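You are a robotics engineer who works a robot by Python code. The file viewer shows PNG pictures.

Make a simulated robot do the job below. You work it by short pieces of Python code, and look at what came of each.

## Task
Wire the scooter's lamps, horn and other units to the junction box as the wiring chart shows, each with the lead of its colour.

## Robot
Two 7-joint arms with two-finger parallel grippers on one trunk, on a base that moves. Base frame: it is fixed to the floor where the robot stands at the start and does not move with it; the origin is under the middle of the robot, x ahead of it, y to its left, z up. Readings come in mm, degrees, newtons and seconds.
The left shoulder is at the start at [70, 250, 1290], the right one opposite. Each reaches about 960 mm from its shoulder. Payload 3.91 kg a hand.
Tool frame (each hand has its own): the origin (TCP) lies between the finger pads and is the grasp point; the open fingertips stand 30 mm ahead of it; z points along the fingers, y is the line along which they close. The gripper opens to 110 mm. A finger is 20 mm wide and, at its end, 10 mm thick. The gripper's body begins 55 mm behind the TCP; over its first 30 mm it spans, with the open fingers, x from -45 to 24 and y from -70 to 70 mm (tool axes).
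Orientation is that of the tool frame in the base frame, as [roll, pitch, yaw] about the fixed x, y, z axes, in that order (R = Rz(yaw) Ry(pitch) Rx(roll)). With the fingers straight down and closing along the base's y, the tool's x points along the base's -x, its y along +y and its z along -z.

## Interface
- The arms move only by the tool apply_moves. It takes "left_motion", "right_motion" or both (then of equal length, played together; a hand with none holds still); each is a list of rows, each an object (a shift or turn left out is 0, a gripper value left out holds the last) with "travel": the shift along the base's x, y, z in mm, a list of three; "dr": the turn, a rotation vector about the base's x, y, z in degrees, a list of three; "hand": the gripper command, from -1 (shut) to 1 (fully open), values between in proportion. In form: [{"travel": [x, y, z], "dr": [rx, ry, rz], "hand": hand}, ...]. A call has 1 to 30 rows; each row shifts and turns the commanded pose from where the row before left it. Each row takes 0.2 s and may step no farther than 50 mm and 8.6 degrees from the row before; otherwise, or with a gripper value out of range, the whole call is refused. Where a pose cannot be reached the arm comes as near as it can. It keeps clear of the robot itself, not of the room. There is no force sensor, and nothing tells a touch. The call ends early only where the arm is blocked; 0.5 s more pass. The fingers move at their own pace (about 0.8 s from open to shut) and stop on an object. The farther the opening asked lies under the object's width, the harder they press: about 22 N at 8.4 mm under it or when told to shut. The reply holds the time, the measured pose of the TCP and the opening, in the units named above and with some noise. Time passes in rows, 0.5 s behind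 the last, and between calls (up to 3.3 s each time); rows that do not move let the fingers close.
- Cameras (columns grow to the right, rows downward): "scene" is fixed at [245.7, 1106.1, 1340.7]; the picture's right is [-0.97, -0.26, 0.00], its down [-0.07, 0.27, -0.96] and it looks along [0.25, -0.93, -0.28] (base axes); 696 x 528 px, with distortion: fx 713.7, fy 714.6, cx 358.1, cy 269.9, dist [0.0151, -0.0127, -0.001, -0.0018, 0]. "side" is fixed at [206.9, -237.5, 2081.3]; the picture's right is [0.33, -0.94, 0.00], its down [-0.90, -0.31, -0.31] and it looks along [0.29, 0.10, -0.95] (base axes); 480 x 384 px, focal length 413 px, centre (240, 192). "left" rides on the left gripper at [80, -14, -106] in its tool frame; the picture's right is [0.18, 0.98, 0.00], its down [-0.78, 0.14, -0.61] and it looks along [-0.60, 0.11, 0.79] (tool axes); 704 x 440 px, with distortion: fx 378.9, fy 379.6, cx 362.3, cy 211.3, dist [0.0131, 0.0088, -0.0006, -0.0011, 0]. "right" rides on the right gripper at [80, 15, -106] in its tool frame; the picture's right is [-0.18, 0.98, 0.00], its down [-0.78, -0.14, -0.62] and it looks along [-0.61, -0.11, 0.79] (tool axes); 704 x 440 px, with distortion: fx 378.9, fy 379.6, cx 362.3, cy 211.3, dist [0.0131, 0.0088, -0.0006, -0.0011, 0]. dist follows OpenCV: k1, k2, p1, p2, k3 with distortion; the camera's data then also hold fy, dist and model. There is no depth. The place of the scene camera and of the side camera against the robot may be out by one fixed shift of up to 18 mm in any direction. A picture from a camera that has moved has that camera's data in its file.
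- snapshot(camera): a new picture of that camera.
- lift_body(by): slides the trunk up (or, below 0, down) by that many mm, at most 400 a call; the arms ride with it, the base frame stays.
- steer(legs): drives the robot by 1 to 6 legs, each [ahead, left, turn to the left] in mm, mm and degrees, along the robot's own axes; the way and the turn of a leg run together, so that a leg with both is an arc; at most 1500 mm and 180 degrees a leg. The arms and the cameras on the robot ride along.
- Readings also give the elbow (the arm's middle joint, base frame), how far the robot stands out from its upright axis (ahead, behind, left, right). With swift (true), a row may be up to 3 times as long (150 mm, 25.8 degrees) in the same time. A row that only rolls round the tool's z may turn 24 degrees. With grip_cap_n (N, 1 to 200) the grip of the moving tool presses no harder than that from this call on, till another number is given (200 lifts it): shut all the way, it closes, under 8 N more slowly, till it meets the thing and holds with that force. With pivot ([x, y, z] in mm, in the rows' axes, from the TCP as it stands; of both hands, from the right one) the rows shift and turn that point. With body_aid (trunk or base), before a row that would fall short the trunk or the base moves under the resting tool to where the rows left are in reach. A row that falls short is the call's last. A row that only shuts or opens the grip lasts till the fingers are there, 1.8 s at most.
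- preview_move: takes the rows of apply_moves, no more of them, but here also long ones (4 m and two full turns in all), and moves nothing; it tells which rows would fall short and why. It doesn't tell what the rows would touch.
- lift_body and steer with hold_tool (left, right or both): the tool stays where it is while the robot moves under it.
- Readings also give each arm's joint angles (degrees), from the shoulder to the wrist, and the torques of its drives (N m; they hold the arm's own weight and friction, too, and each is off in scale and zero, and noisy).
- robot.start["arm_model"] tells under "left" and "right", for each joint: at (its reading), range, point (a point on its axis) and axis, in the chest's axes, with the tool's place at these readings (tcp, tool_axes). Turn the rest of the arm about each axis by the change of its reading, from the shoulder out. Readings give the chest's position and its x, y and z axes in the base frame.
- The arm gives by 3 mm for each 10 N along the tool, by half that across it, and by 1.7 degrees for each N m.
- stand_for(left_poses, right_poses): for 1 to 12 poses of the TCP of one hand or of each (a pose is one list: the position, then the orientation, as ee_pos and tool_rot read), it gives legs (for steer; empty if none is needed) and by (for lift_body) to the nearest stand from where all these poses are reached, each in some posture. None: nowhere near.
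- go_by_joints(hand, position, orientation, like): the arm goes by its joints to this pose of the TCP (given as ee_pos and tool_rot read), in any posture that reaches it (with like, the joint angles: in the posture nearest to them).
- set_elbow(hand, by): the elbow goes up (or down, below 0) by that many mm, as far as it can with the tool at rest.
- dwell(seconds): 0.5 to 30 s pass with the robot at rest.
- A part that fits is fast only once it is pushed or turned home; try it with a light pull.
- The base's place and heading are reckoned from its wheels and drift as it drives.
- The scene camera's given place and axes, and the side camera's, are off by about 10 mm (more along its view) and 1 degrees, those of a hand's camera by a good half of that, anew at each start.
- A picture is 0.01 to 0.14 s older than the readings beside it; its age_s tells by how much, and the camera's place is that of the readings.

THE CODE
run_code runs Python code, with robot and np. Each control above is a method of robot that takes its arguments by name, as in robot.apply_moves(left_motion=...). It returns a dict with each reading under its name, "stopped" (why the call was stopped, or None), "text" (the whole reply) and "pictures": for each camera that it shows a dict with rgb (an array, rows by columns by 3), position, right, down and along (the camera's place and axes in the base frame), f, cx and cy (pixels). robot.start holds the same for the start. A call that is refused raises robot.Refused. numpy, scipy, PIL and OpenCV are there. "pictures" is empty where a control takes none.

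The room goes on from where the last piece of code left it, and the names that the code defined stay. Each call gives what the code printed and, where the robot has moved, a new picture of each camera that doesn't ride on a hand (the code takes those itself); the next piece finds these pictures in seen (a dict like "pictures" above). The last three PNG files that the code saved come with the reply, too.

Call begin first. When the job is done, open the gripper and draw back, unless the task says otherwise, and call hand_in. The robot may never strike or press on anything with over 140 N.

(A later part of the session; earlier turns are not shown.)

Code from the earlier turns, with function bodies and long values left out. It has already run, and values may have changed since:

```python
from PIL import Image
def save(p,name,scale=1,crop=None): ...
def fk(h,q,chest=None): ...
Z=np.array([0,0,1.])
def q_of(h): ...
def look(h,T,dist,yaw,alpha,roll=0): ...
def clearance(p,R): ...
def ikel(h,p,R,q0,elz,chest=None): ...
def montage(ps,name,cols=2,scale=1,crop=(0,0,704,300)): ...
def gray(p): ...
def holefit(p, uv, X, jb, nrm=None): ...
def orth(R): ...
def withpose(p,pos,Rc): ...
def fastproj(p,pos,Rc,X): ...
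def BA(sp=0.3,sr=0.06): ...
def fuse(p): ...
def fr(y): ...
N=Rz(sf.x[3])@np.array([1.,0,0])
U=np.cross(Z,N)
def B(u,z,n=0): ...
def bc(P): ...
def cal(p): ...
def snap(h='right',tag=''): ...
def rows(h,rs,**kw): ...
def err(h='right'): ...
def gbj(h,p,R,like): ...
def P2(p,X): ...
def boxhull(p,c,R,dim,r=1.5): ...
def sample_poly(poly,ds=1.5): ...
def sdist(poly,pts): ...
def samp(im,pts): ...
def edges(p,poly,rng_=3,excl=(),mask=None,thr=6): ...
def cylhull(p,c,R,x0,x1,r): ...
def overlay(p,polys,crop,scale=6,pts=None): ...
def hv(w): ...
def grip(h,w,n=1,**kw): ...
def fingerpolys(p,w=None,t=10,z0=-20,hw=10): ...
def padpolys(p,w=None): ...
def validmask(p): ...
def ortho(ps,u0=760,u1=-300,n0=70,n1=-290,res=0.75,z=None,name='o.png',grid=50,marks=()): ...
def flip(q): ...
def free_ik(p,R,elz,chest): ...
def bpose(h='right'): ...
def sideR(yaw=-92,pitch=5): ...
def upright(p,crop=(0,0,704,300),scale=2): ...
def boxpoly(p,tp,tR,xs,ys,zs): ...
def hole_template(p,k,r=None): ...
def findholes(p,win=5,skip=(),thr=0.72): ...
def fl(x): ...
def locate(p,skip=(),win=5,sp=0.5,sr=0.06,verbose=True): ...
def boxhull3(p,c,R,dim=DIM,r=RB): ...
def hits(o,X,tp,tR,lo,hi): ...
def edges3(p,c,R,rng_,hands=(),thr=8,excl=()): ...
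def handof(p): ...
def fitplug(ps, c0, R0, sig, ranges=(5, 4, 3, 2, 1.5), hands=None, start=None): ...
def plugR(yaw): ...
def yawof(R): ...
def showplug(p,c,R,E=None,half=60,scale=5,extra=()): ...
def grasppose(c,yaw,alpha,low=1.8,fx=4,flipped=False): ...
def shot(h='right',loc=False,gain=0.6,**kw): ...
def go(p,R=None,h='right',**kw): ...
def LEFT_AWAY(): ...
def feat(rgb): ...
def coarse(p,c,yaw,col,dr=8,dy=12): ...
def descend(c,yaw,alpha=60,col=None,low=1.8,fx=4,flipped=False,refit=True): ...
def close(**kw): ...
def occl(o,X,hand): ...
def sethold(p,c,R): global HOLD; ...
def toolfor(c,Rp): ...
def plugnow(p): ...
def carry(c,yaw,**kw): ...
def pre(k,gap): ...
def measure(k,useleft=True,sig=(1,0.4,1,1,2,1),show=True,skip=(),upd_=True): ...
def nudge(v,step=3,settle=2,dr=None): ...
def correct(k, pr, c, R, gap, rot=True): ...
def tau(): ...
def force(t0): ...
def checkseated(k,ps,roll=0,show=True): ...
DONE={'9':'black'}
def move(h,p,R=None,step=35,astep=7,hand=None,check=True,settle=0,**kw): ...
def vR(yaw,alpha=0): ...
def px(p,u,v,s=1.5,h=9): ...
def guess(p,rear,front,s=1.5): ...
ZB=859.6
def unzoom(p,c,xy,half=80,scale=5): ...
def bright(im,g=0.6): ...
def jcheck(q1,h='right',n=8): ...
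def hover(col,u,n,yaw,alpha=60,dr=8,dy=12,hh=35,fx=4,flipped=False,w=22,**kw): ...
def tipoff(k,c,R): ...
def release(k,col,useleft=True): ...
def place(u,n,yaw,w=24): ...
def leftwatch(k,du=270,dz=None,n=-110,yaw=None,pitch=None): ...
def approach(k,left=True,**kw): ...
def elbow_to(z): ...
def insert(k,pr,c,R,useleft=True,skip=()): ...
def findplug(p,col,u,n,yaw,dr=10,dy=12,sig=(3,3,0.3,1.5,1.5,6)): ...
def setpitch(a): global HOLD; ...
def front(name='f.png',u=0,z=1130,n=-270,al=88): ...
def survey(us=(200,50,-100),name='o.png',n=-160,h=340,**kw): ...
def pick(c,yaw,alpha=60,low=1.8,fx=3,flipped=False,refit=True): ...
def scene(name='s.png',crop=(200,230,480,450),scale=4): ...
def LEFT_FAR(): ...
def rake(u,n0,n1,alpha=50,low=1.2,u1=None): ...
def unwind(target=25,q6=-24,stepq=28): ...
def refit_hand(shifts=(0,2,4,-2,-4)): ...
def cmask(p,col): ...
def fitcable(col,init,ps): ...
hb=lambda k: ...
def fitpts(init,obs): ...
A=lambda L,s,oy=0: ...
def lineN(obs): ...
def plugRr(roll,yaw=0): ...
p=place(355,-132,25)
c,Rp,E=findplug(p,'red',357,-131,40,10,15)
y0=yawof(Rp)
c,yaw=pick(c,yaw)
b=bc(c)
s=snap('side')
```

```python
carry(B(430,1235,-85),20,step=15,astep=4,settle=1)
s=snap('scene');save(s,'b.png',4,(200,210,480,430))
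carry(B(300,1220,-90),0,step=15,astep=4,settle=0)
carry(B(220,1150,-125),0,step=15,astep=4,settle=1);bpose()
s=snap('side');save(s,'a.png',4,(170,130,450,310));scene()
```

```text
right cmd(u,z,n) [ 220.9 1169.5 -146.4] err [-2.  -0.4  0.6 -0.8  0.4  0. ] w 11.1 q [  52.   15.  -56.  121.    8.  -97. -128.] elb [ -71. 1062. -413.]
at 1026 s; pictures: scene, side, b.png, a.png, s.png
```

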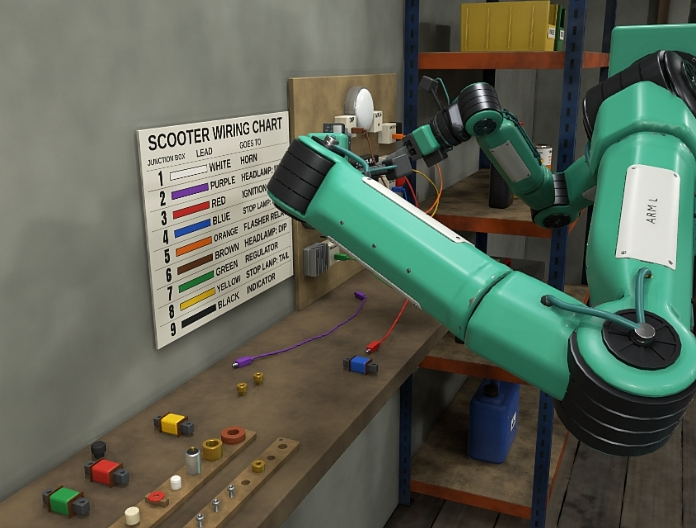

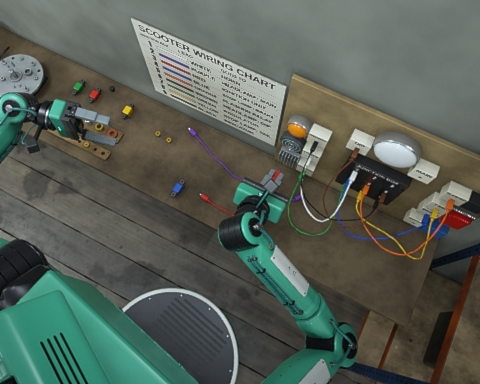

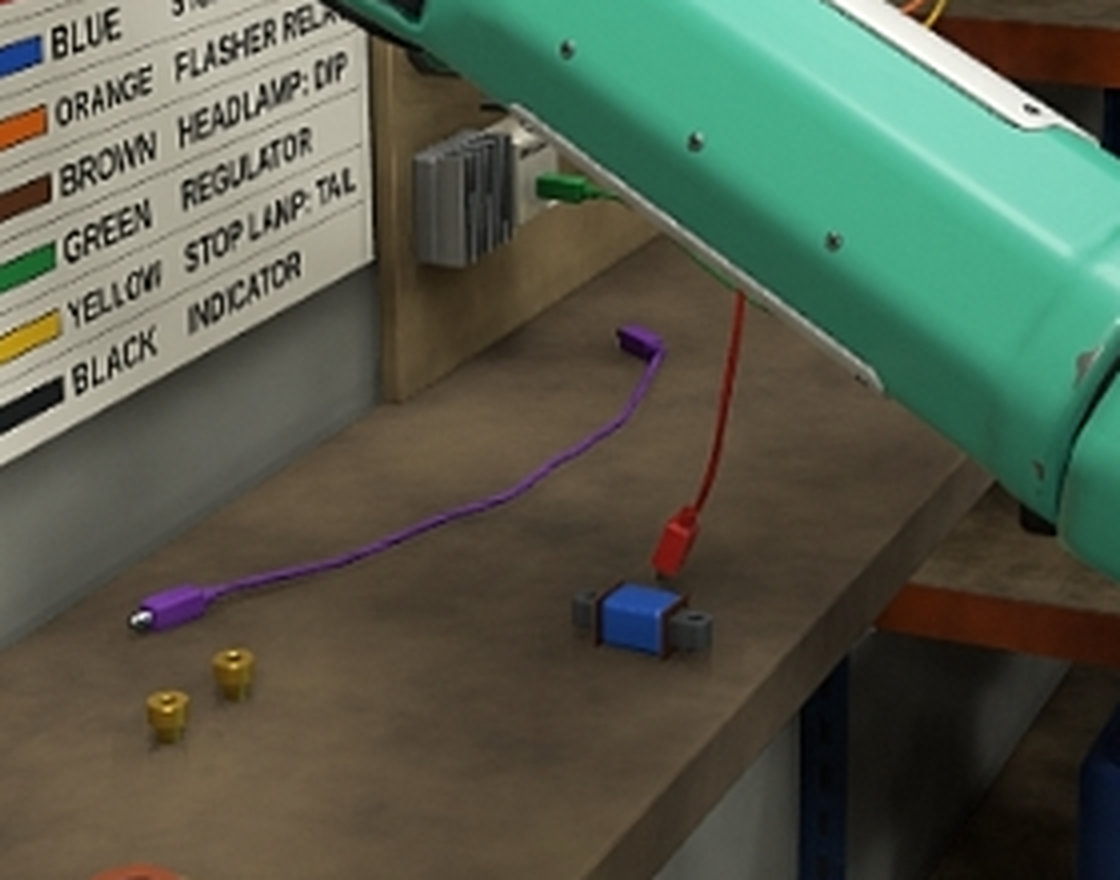

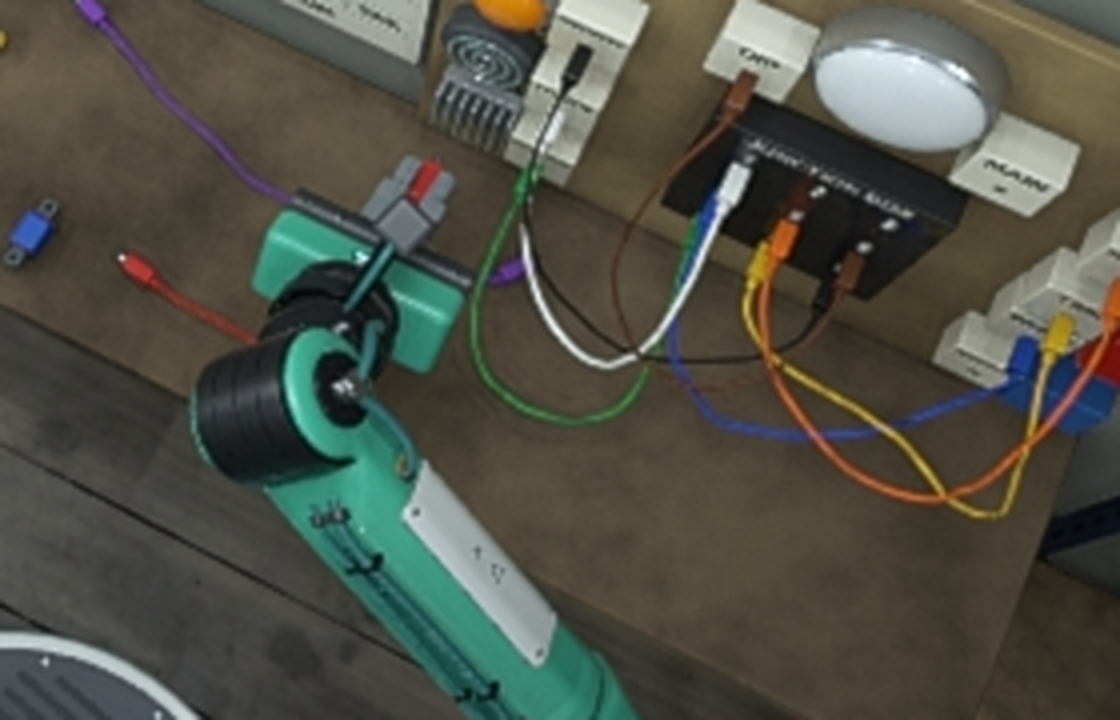

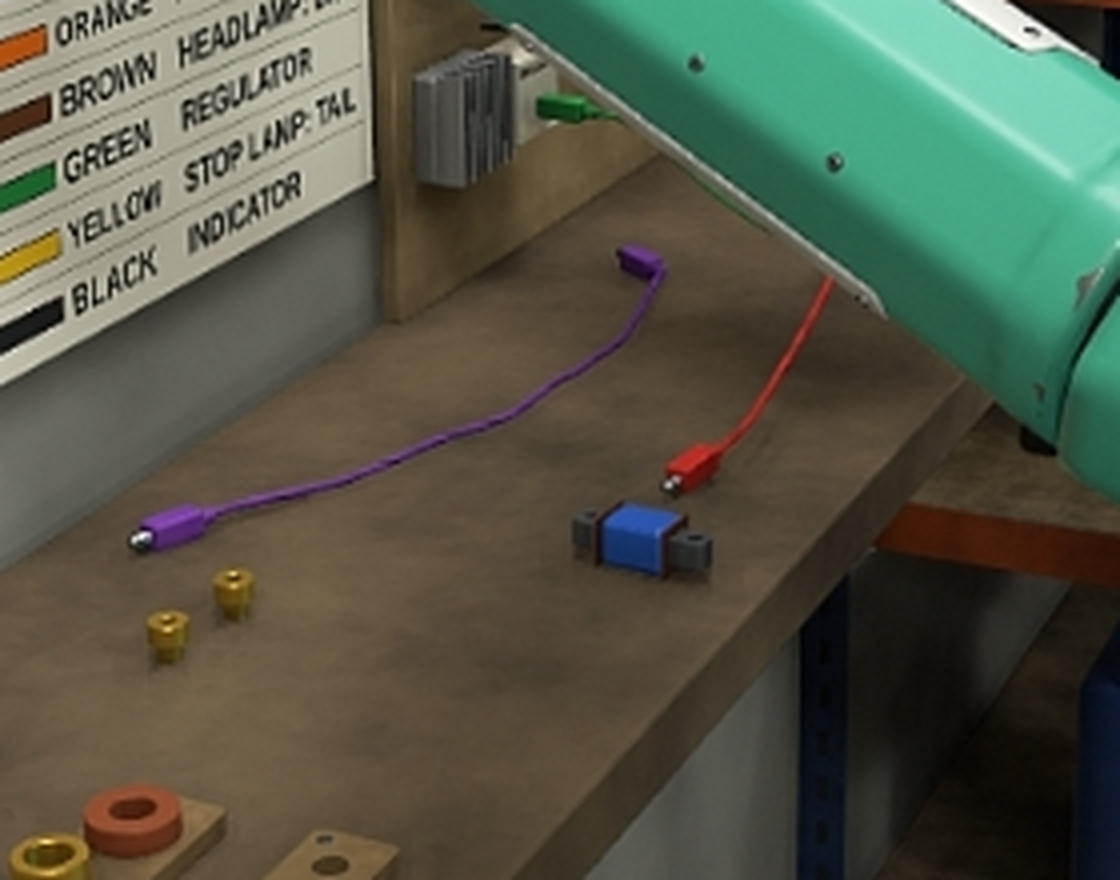

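```python
def carryr(c,roll,yaw=0,**kw):
    t,R=toolfor(c,plugRr(roll,yaw));return go(t,R,**kw)
carry(B(190,1080,-172),0,step=18,settle=0)
carry(B(60,1010,-175),0,step=18,settle=1);elbow_to(1040)
refit_hand()
carryr(B(-40,970,-172),25,step=15,astep=5,settle=0);bpose()
carryr(B(-115,952,-160),60,step=15,astep=5,settle=1);bpose()
LEFT_AWAY()
p=shot(loc=True,skip=tuple(DONE));save(p,'b.png',1.6)
s=snap('side');save(s,'a.png',4,(200,160,480,384))
```

```text
right cmd(u,z,n) [  60.9 1029.5 -196.4] err [-2.7 -2.4  0.2 -0.8  0.4  0. ] w 11.1 q [  32.   45.  -54.  128.    5.  -68. -123.] elb [-220. 1050. -594.]
0 [ 0.   0.  -0.1 -0.   0.2  0.1] (61, 0.13, 0.9)
2 [-1.9  0.  -0.2 -0.   0.2  0.1] (63, 0.13, 0.89)
4 [ 1.2 -0.   0.2  0.2 -0.2 -0. ] (49, 0.16, 0.73)
-2 [-1.4  0.   0.   0.1 -0.2 -0.2] (51, 0.17, 0.84)
-4 [ 0.5  0.   0.1  0.1 -0.2 -0.2] (51, 0.2, 0.84)
hold [-5.09  0.56 29.62] pitch 59.8
right cmd(u,z,n) [ -46.9  987.8 -193.1] err [-0.8 -0.5  0.7 -0.7  0.2 -0. ] w 11.1 q [  23.   60.  -44.  117.   23.  -31. -113.] elb [-275. 1101. -680.]
right cmd(u,z,n) [-130.7  962.2 -181.1] err [-0.7  0.2 -1.7 -0.8  0.5  0.2] w 11.1 q [ 54.  69. -88.  97.  48.  15. -96.] elb [-306. 1197. -653.]
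locate {'2': 0.05} shift [ 0.51 -0.34 -0.82 -0.    0.05 -0.03]
at 1037 s; pictures: scene, side, b.png, a.png
```

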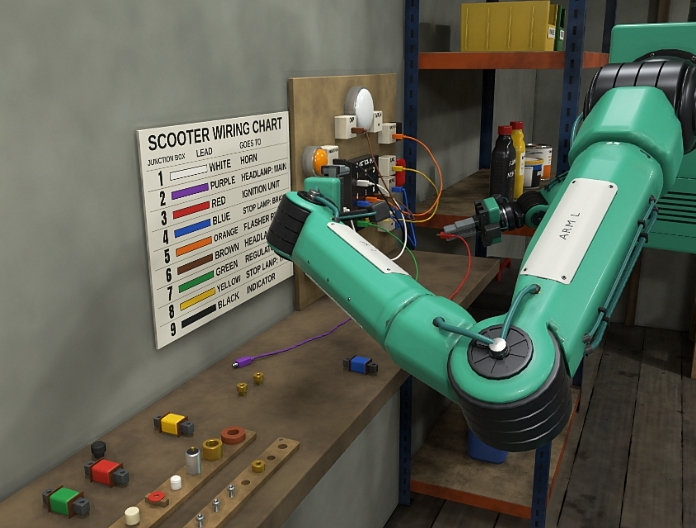

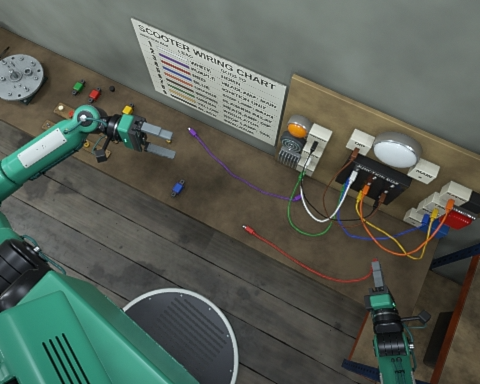

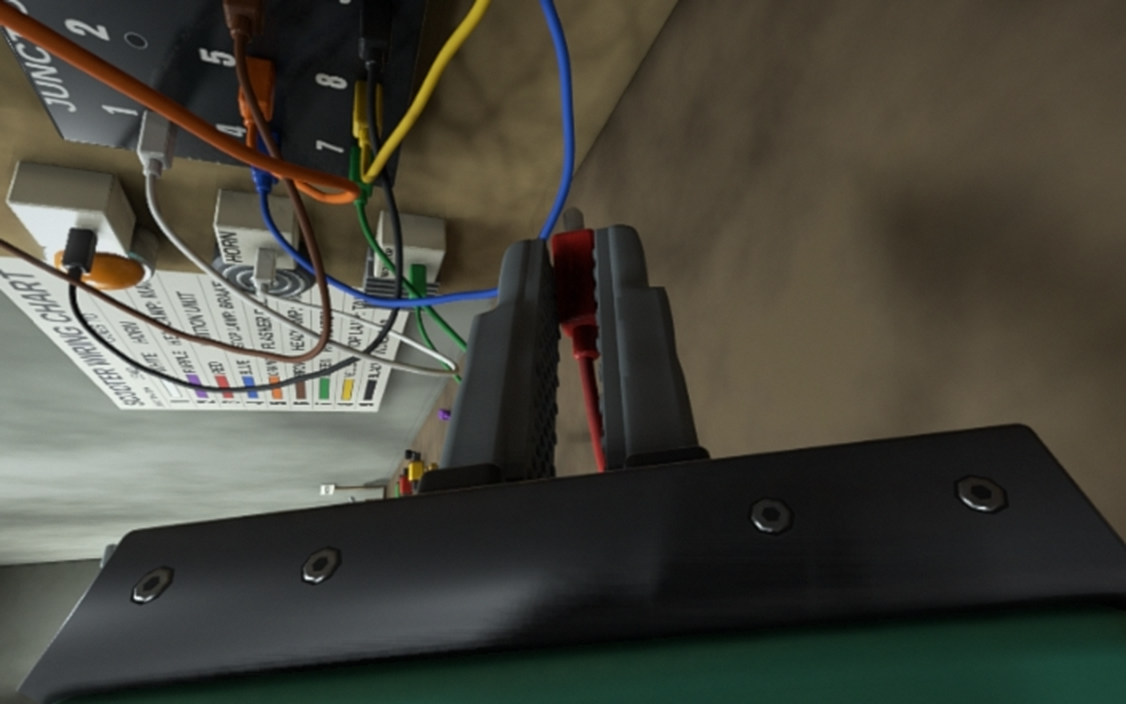

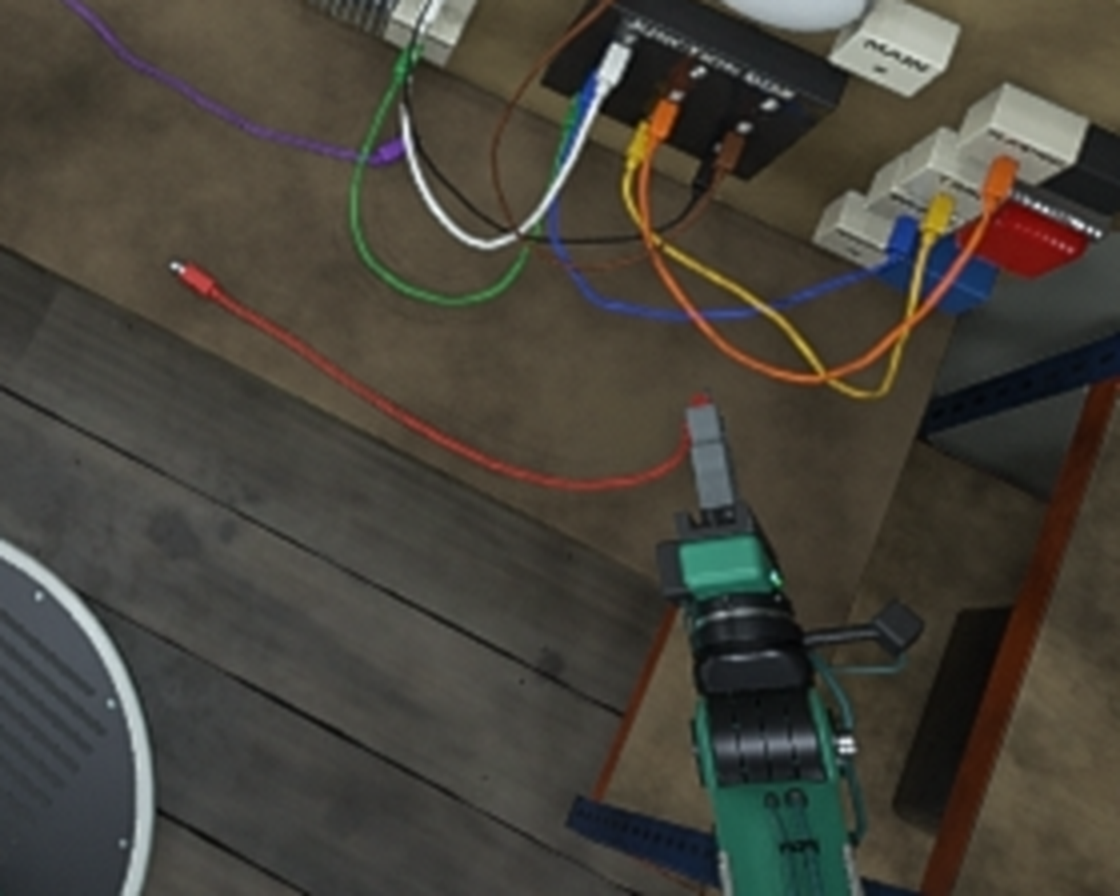

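```python
def postgap():
    a,b,P,_=fk('right',q_of('right'));e=bc(P[3]);w=bc(P[5]);s_=bc(P[1])
    pts=np.r_[e+np.outer(np.linspace(0,1,40),w-e),e+np.outer(np.linspace(0,1,40),s_-e)]
    d=np.hypot(pts[:,0]+380,pts[:,2]+410);print('   post gap (axis to axis) %.0f'%d.min(),'wrist',w.round(0));return d.min()
postgap();elbow_to(1020);postgap()
carryr(B(-135,950,-125),60,step=12,settle=0);bpose();postgap()
```

```text
post gap (axis to axis) 142 wrist [-212. 1013. -347.]
right cmd(u,z,n) [-130.7  962.2 -181.1] err [-0.1  1.  -0.7 -0.6  0.1  0.1] w 11.1 q [  9.  53. -22.  97. -66.  22.  -2.] elb [-239. 1051. -716.]
   post gap (axis to axis) 163 wrist [-212. 1012. -348.]
right cmd(u,z,n) [-151.3  961.  -147.8] err [ 1.  -0.6 -1.  -0.6  0.   0.2] w 11.1 q [ 15.  50. -23.  90. -66.  27.  -4.] elb [-234. 1044. -686.]
   post gap (axis to axis) 147 wrist [-233. 1012. -313.]
at 1040 s; pictures: scene, side
```

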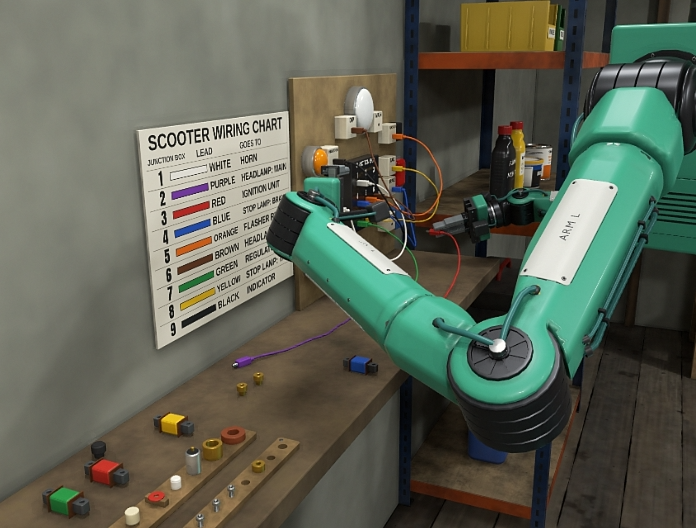

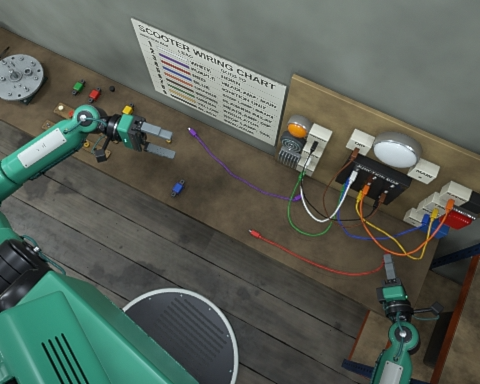

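```python
move('left',B(300,1010,-150),sideR(-93,6),settle=1)
carryr(B(-168,940,-95),60,step=10,settle=0);postgap()
carryr(B(-170,945,-65),60,step=8,settle=1);bpose();postgap()
p=shot(loc=True,skip=tuple(DONE),gain=0.9);save(p,'b.png',1.6)
pl=shot('left',loc=True,skip=tuple(DONE));save(upright(pl),'a.png')
s=snap('side');save(s,'c.png',5,(330,170,480,330))
```

```text
post gap (axis to axis) 128 wrist [-266. 1002. -285.]
right cmd(u,z,n) [-186.3  956.   -87.8] err [ 0.9  0.3 -0.7 -0.6  0.   0.2] w 11.1 q [ 25.  44. -24.  75. -65.  35.  -9.] elb [-215. 1032. -622.]
   post gap (axis to axis) 133 wrist [-268. 1006. -255.]
locate {'ign': 0.03} shift [ 0.59 -1.59  0.13 -0.   -0.   -0.01]
locate {'3': 0.08} shift [ 0.64  0.22  0.43 -0.04  0.    0.06]
at 1046 s; pictures: scene, side, b.png, a.png, c.png
```

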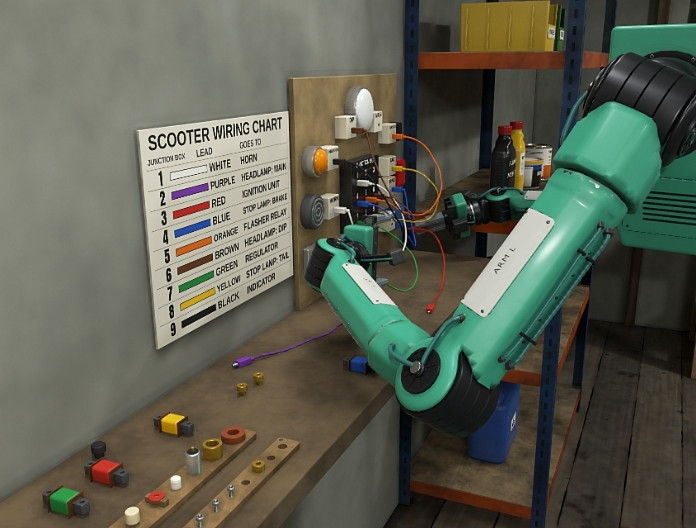

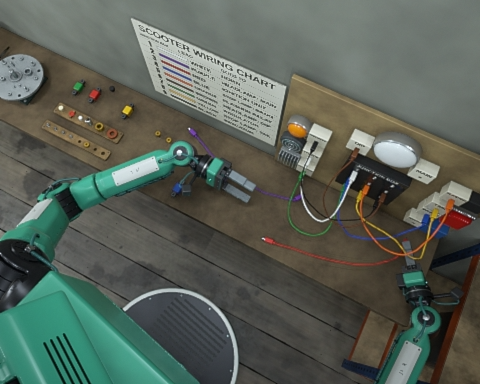

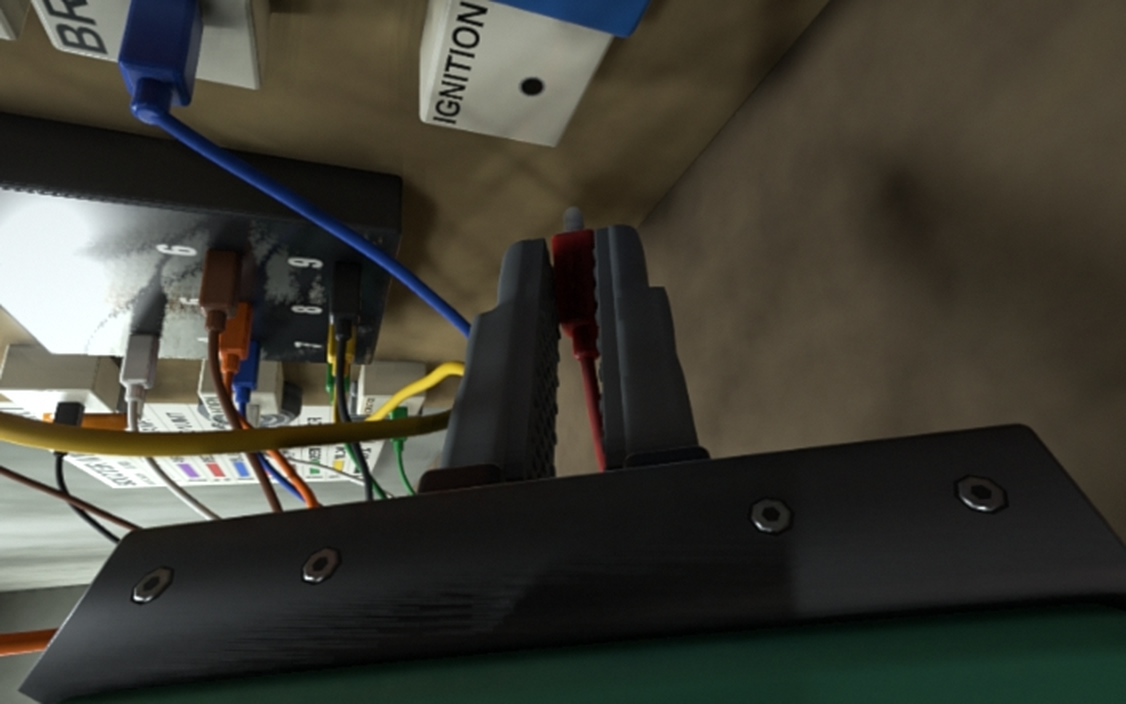

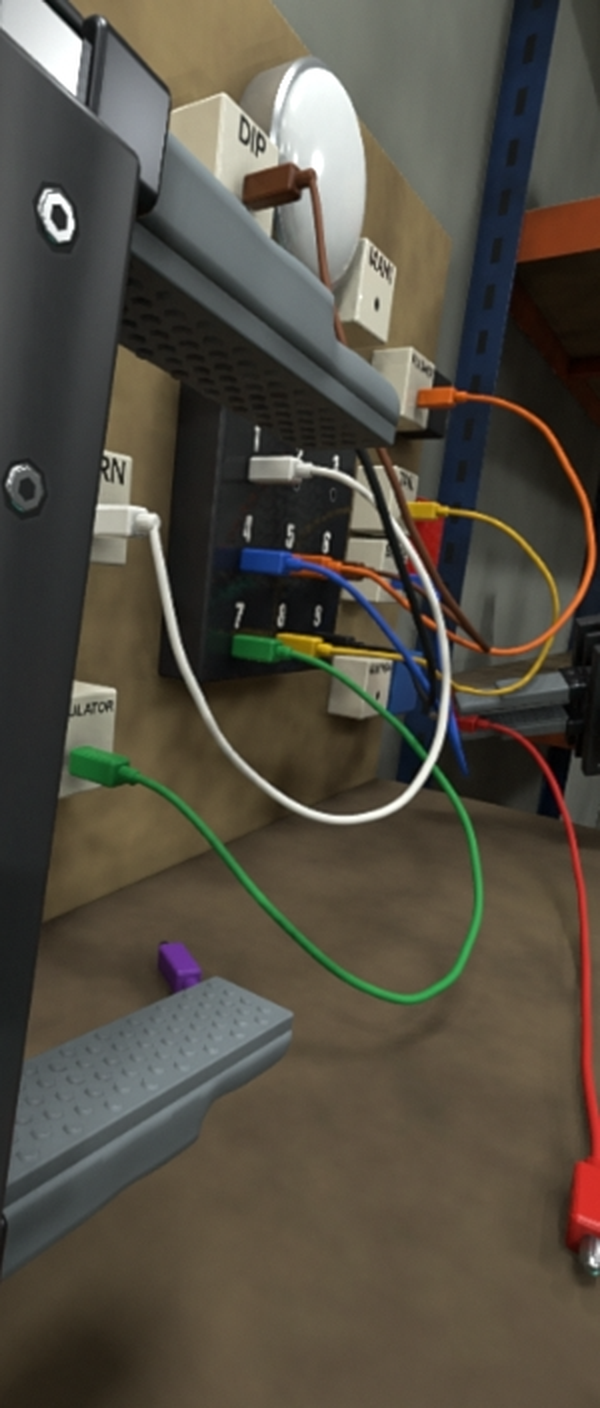

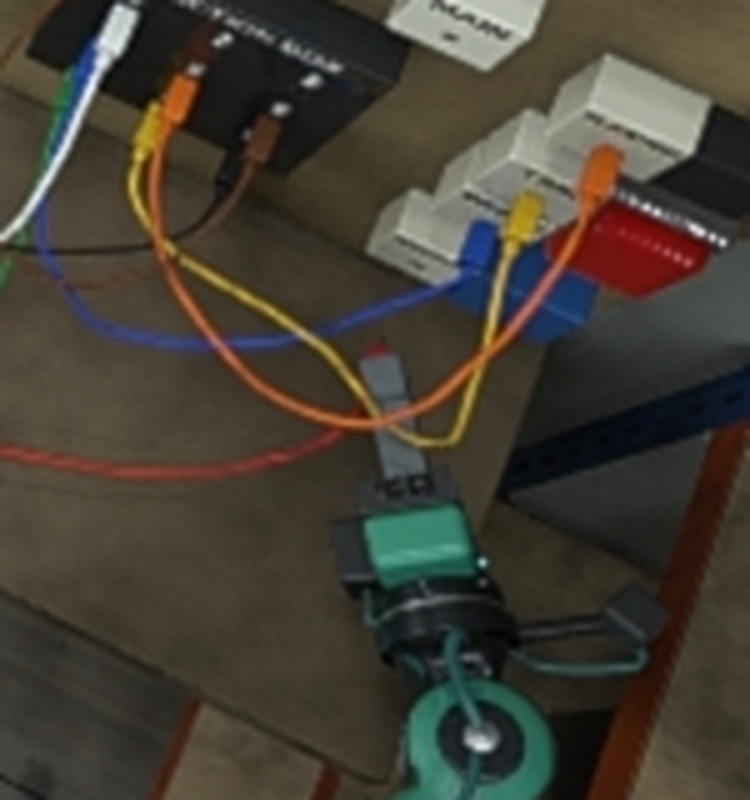

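```python
carryr(pre('ign',22),60,step=6,settle=1);shot(loc=True,gain=0.9,skip=tuple(DONE))
carryr(pre('ign',7),60,step=6,settle=2);bpose();postgap()
pr,ps,c,R=measure('ign',True,skip=tuple(DONE));save(upright(ps[1]),'a.png');save(pr,'b.png',1.6)
```

```text
locate {'ign': 0.04} shift [ 1.07 -1.27  0.22 -0.   -0.01 -0.01]
right cmd(u,z,n) [-185.1  963.6  -53.5] err [-1.5 -0.7 -0.4 -0.6  0.   0.2] w 11.1 q [ 31.  41. -26.  70. -66.  36.  -9.] elb [-206. 1040. -585.]
   post gap (axis to axis) 142 wrist [-267. 1015. -221.]
ign: tip off u -1.44 z 0.15 n -8.76 | yaw 0.3 pitch 0.1 | d [-0.8 -0.3  1.1 -0.1  0.1  0.2] (67, 0.2, 0.76) [47, 20] holes [1, 2]
at 1049 s; pictures: scene, side, m.png, a.png, b.png
```

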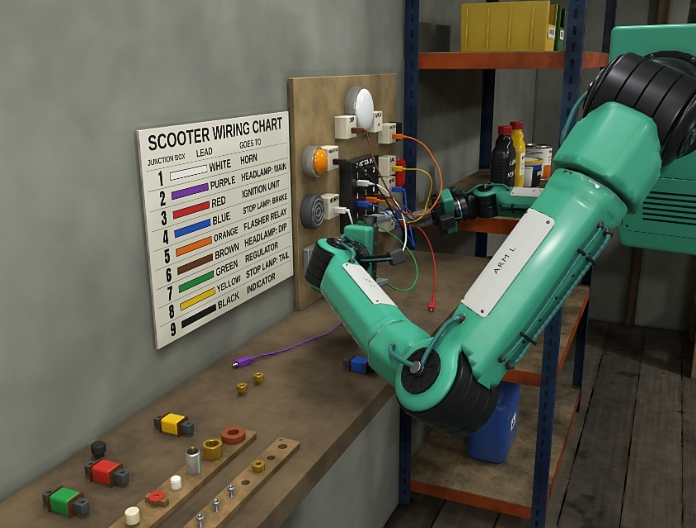

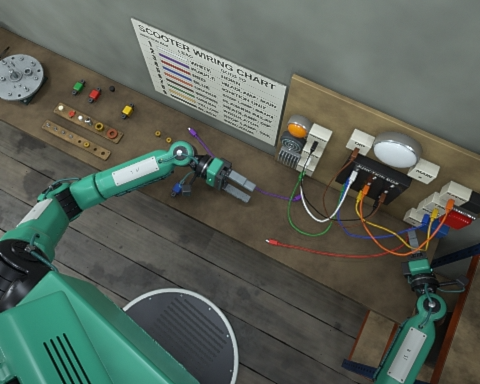

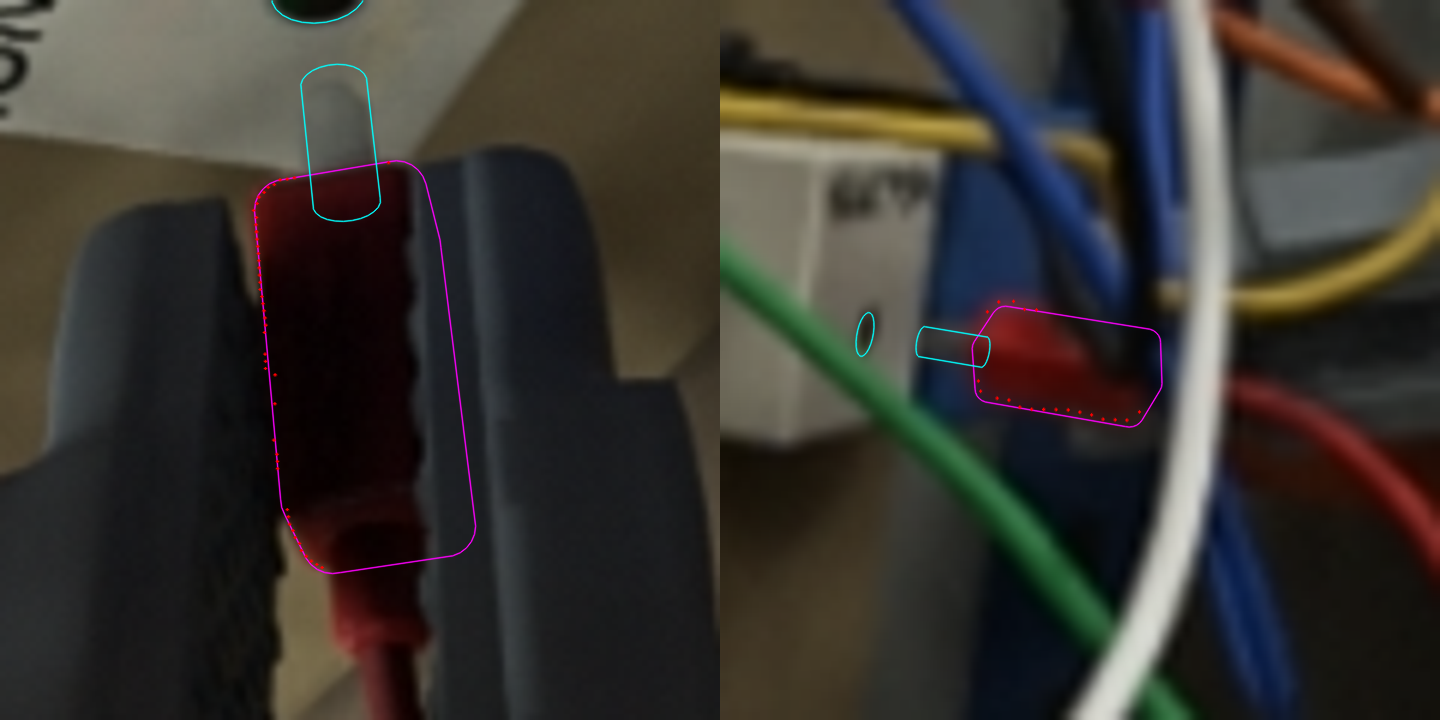

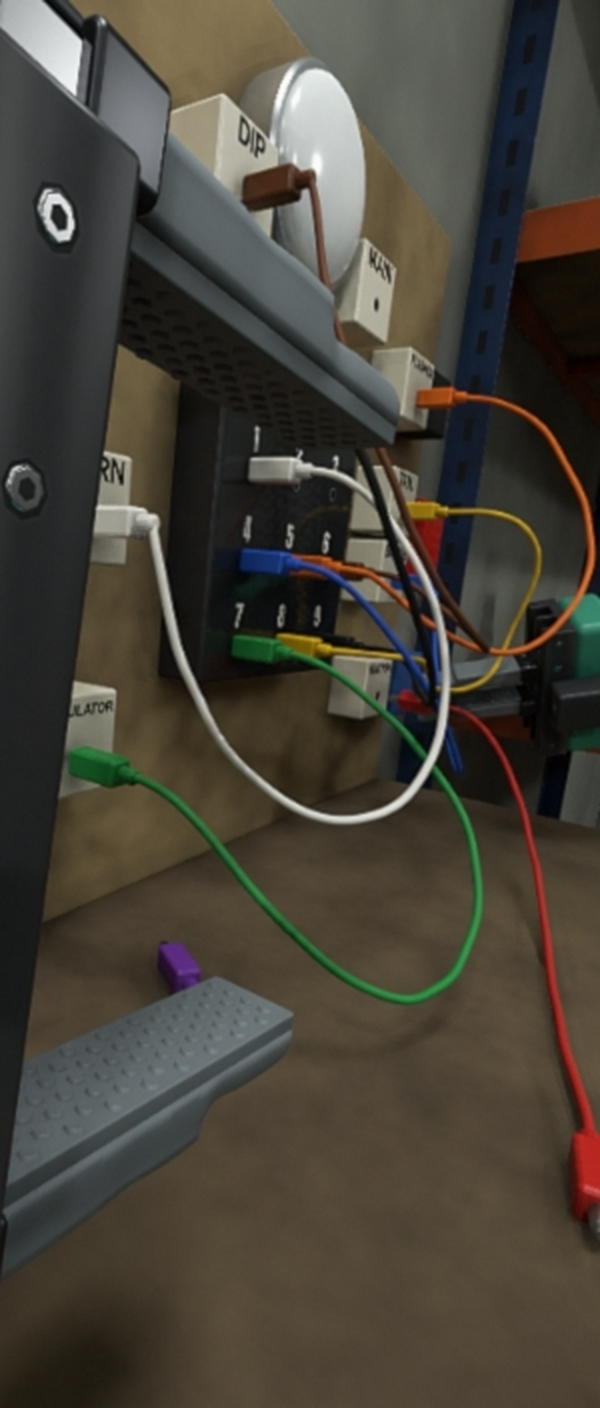

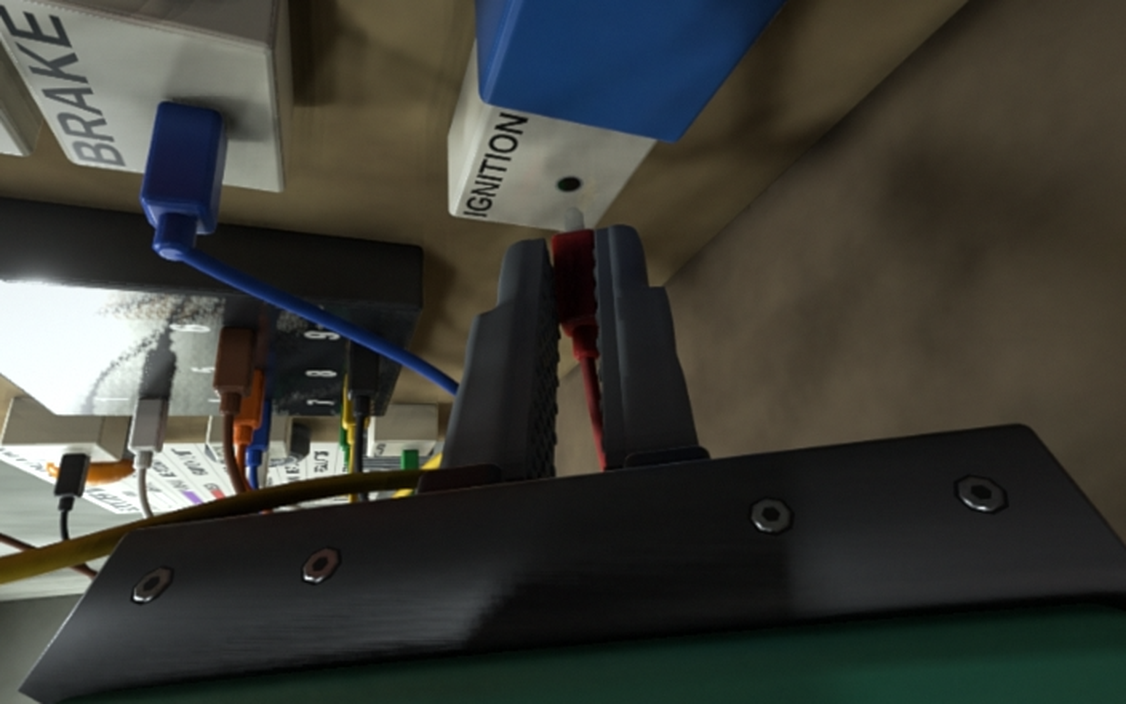

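```python
def insert2(k,pr,c,R,aim=(0,0),useleft=True):
    sk=tuple(DONE);av=np.array([aim[0],aim[1],0.])
    M=lambda show=False,sk2=():measure(k,useleft,show=show,skip=sk+tuple(sk2))
    for i in range(5):
        o=tipoff(k,c,R)-av
        if np.hypot(o[0],o[1])<0.5 and i>0: break
        nudge(-(0.9 if i==0 else 0.65)*(o[0]*U+o[1]*Z)+(N*(-3.8-o[2]) if i==0 else 0),step=3)
        pr,ps,c,R=M()
    o=tipoff(k,c,R)-av;assert np.hypot(o[0],o[1])<0.9 and -6<o[2]<-1.5,'not aligned'
    t0=tau();at=o[2]
    nudge(N*(5-at),step=2);at=5;pr,ps,c,R=M(sk2=(k,));o=tipoff(k,c,R);print('   F',force(t0))
    if o[2]<1.8:
        M(True);nudge(-N*9);raise RuntimeError('did not enter')
    nudge(N*10,step=1.6);at=15;pr,ps,c,R=M(sk2=(k,));o=tipoff(k,c,R);F=force(t0);print('   F',F)
    if o[2]<9.0 or F[2]<9:
        nudge(N*2.5,step=1);at+=2.5;pr,ps,c,R=M(sk2=(k,));o=tipoff(k,c,R);print('   F',force(t0))
    nudge(-N*(at-8),step=2.5);pr,ps,c,R=M(sk2=(k,));o3=tipoff(k,c,R);print('   pull F',force(t0))
    nudge(N*6,step=2);pr,ps,c,R=M(True,sk2=(k,));o4=tipoff(k,c,R);print('   F',force(t0))
    nudge(-N*3,settle=0)
    return (o[2]+o4[2])/2
sethold(pr,c,R)
dep=insert2('ign',pr,c,R,aim=(0,-0.35));print('depth',dep)
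```

```text
hold [-4.56  0.93 28.36] pitch 59.9
ign: tip off u -0.73 z -0.20 n -4.71 | yaw 0.3 pitch 0.2 | d [ 0.4 -0.2 -0.6  0.2  0.   0.2] (61, 0.19, 0.9) [38, 23] holes [1, 0]
ign: tip off u -0.29 z -0.55 n -2.98 | yaw 0.4 pitch 0.1 | d [-0.3 -0.4  0.6 -0.1  0.1  0.2] (56, 0.23, 0.79) [38, 18] holes [1, 2]
ign: tip off u -1.47 z -0.45 n 3.08 | yaw -0.1 pitch -0.7 | d [-0.4 -0.1  0.9  0.2 -0.  -0.9] (60, 0.26, 0.8) [40, 20] holes [0, 0]
   F [ 0.4 -1.1  5.8]
ign: tip off u 0.73 z -0.26 n 9.72 | yaw 0.8 pitch 0.2 | d [ 0.4 -0.2 -0.2 -0.1  0.   0.4] (64, 0.17, 0.84) [46, 18] holes [0, 0]
   F [ 0.4 -1.2 11.7]
ign: tip off u -0.01 z 0.18 n 8.67 | yaw -0.7 pitch -0.8 | d [ 0.1  0.   0.1  0.2  0.  -1.1] (57, 0.25, 0.72) [41, 16] holes [0, 2]
   pull F [ 2.8 -1.1 -3.2]
ign: tip off u 0.44 z -0.27 n 9.70 | yaw 0.4 pitch -0.8 | d [ 0.4 -0.  -0.3  0.1  0.  -0.6] (53, 0.23, 0.72) [35, 18] holes [0, 0]
   F [-0.9  0.3  9.3]
depth 9.706636135283862
at 1057 s; pictures: scene, side, m.png
```

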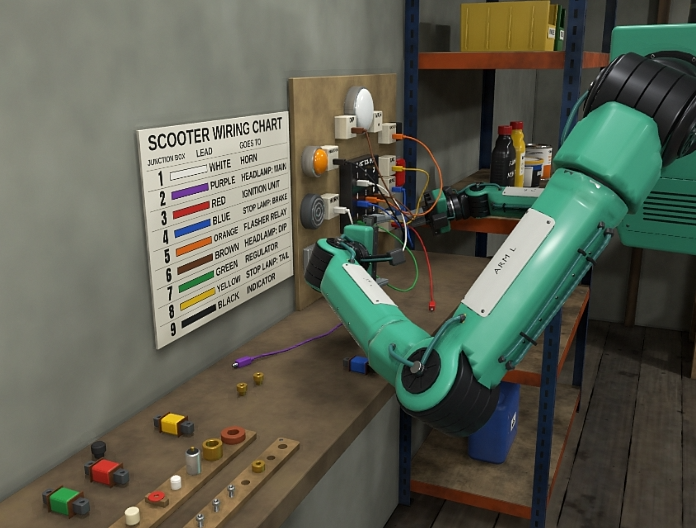

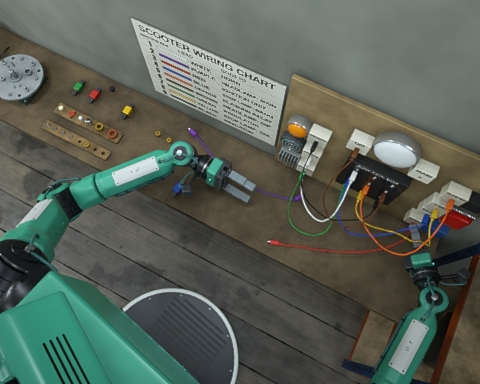

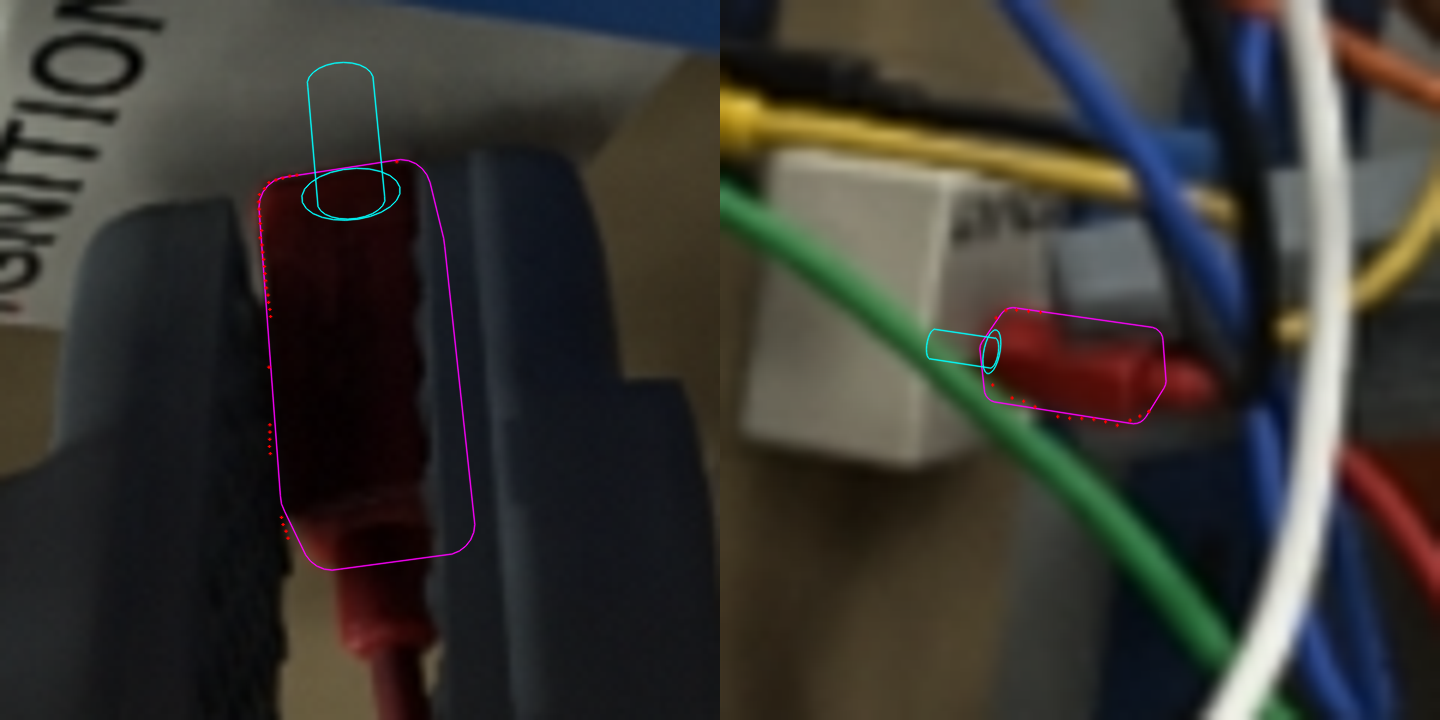

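```python
t0=tau();ims=[]
def crop_at(p,X,half=60,s=5):
    x,y=P2(p,np.array([X]))[0];return Image.fromarray(p['rgb']).crop((int(x)-half,int(y)-half,int(x)+half,int(y)+half)).resize((2*half*s,2*half*s),Image.BICUBIC)
pp=[]
for dv in (3,3.5,-9.5,5):
    nudge(N*dv,step=2);p=snap('right');pp.append(p);print(dv,force(t0),bc(p['tp']).round(1))
W=Image.new('RGB',(1440,480))
for i,p in enumerate(pp[:3]): W.paste(Image.fromarray(np.clip(255*(np.asarray(p['rgb'])/255)**0.65,0,255).astype(np.uint8)).crop((290,80,410,200)).resize((480,480),Image.BICUBIC),(480*i,0))
W.save('a.png')
```

```text
3 [-0.9  0.3  6.1] [-185.5  964.2  -35.5]
move err right [-7.3 -1.9  0.8 -0.4  0.3  0.9]
3.5 [-0.1 -1.4 16.5] [-186.   964.2  -35.6]
move err right [ 1.9 -2.6  0.5 -0.5 -0.1  0. ]
-9.5 [ 1.2 -0.  -5.5] [-185.6  963.3  -35.8]
5 [ 1.4 -0.9  2.3] [-185.7  963.7  -36. ]
at 1061 s; pictures: scene, side, a.png
```

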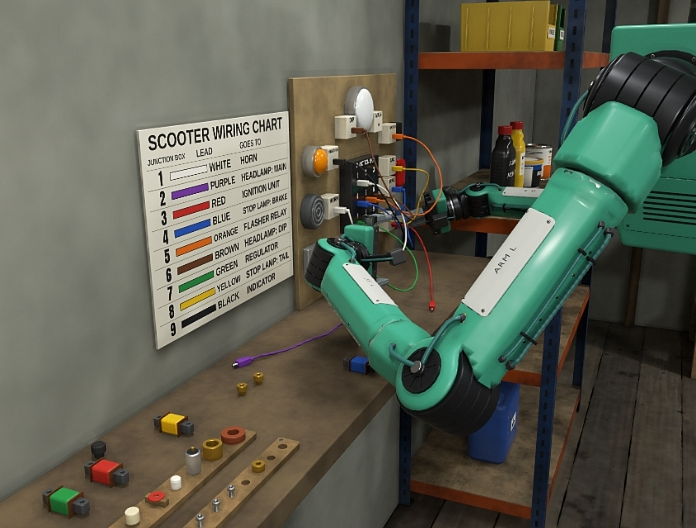

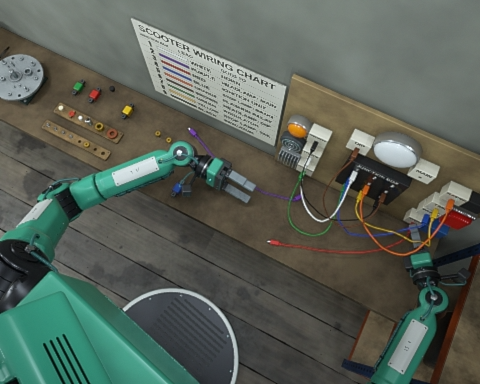

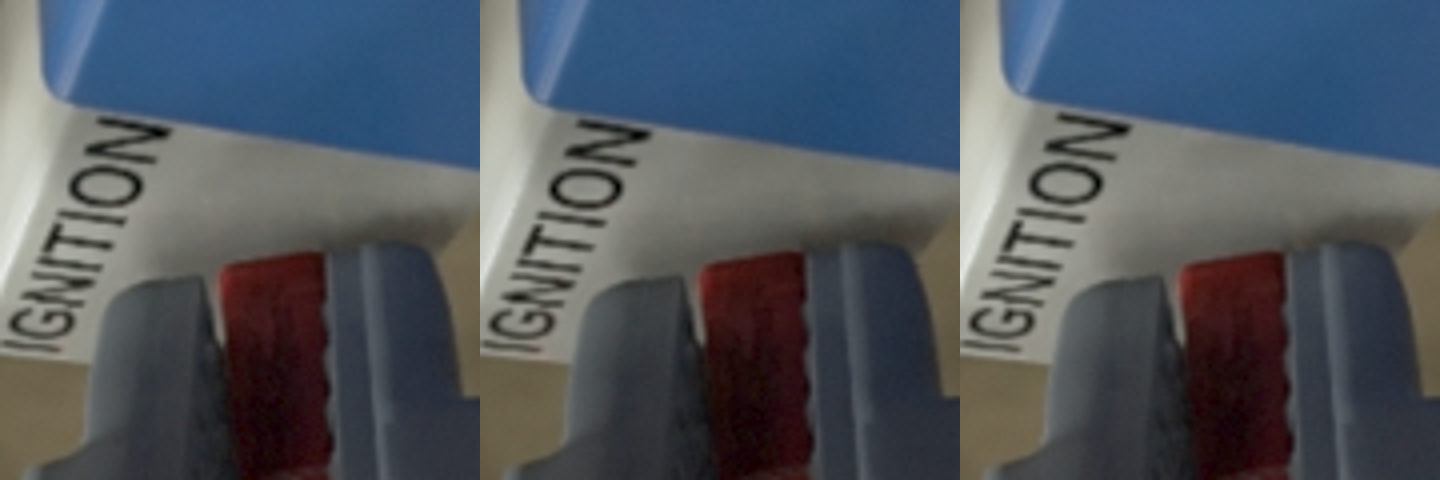

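```python
DONE['ign']='red';up=plugRr(60)[:,2];print(up@U,up[2])
grip('right',21);nudge(-N*12+up*10,step=6,settle=0);nudge(-N*25+up*3,step=10);postgap()
ps=[shot(),shot('left',loc=True,skip=tuple(DONE),verbose=False)]
montage([bright(i,0.7) for i in checkseated('ign',ps,60)],'m.png',crop=None)
nudge(-N*40-Z*8+U*5,step=10,settle=0);postgap();nudge(-N*45+U*25,step=12,settle=1);postgap();bpose()
pl=shot('left',loc=True,skip=tuple(DONE),verbose=False);save(upright(pl),'a.png')
s=snap('side');save(s,'b.png',4,(200,160,480,384))
```

```text
-0.8660254037844386 0.5000000000000002
   post gap (axis to axis) 131 wrist [-277. 1021. -237.]
ign seat gap 0.29 d [-0.3  1.2 -0.9  3.2  0.7 -0. ] (125, 0.31, 0.75)
   post gap (axis to axis) 125 wrist [-272. 1013. -278.]
   post gap (axis to axis) 137 wrist [-246. 1011. -322.]
right cmd(u,z,n) [-164.6  961.5 -154.5] err [-1.9  0.6 -1.8 -0.3  0.   0.4] w 21.1 q [ 13.  51. -21.  90. -64.  28.  -6.] elb [-237. 1045. -694.]
at 1068 s; pictures: scene, side, m.png, a.png, b.png
```

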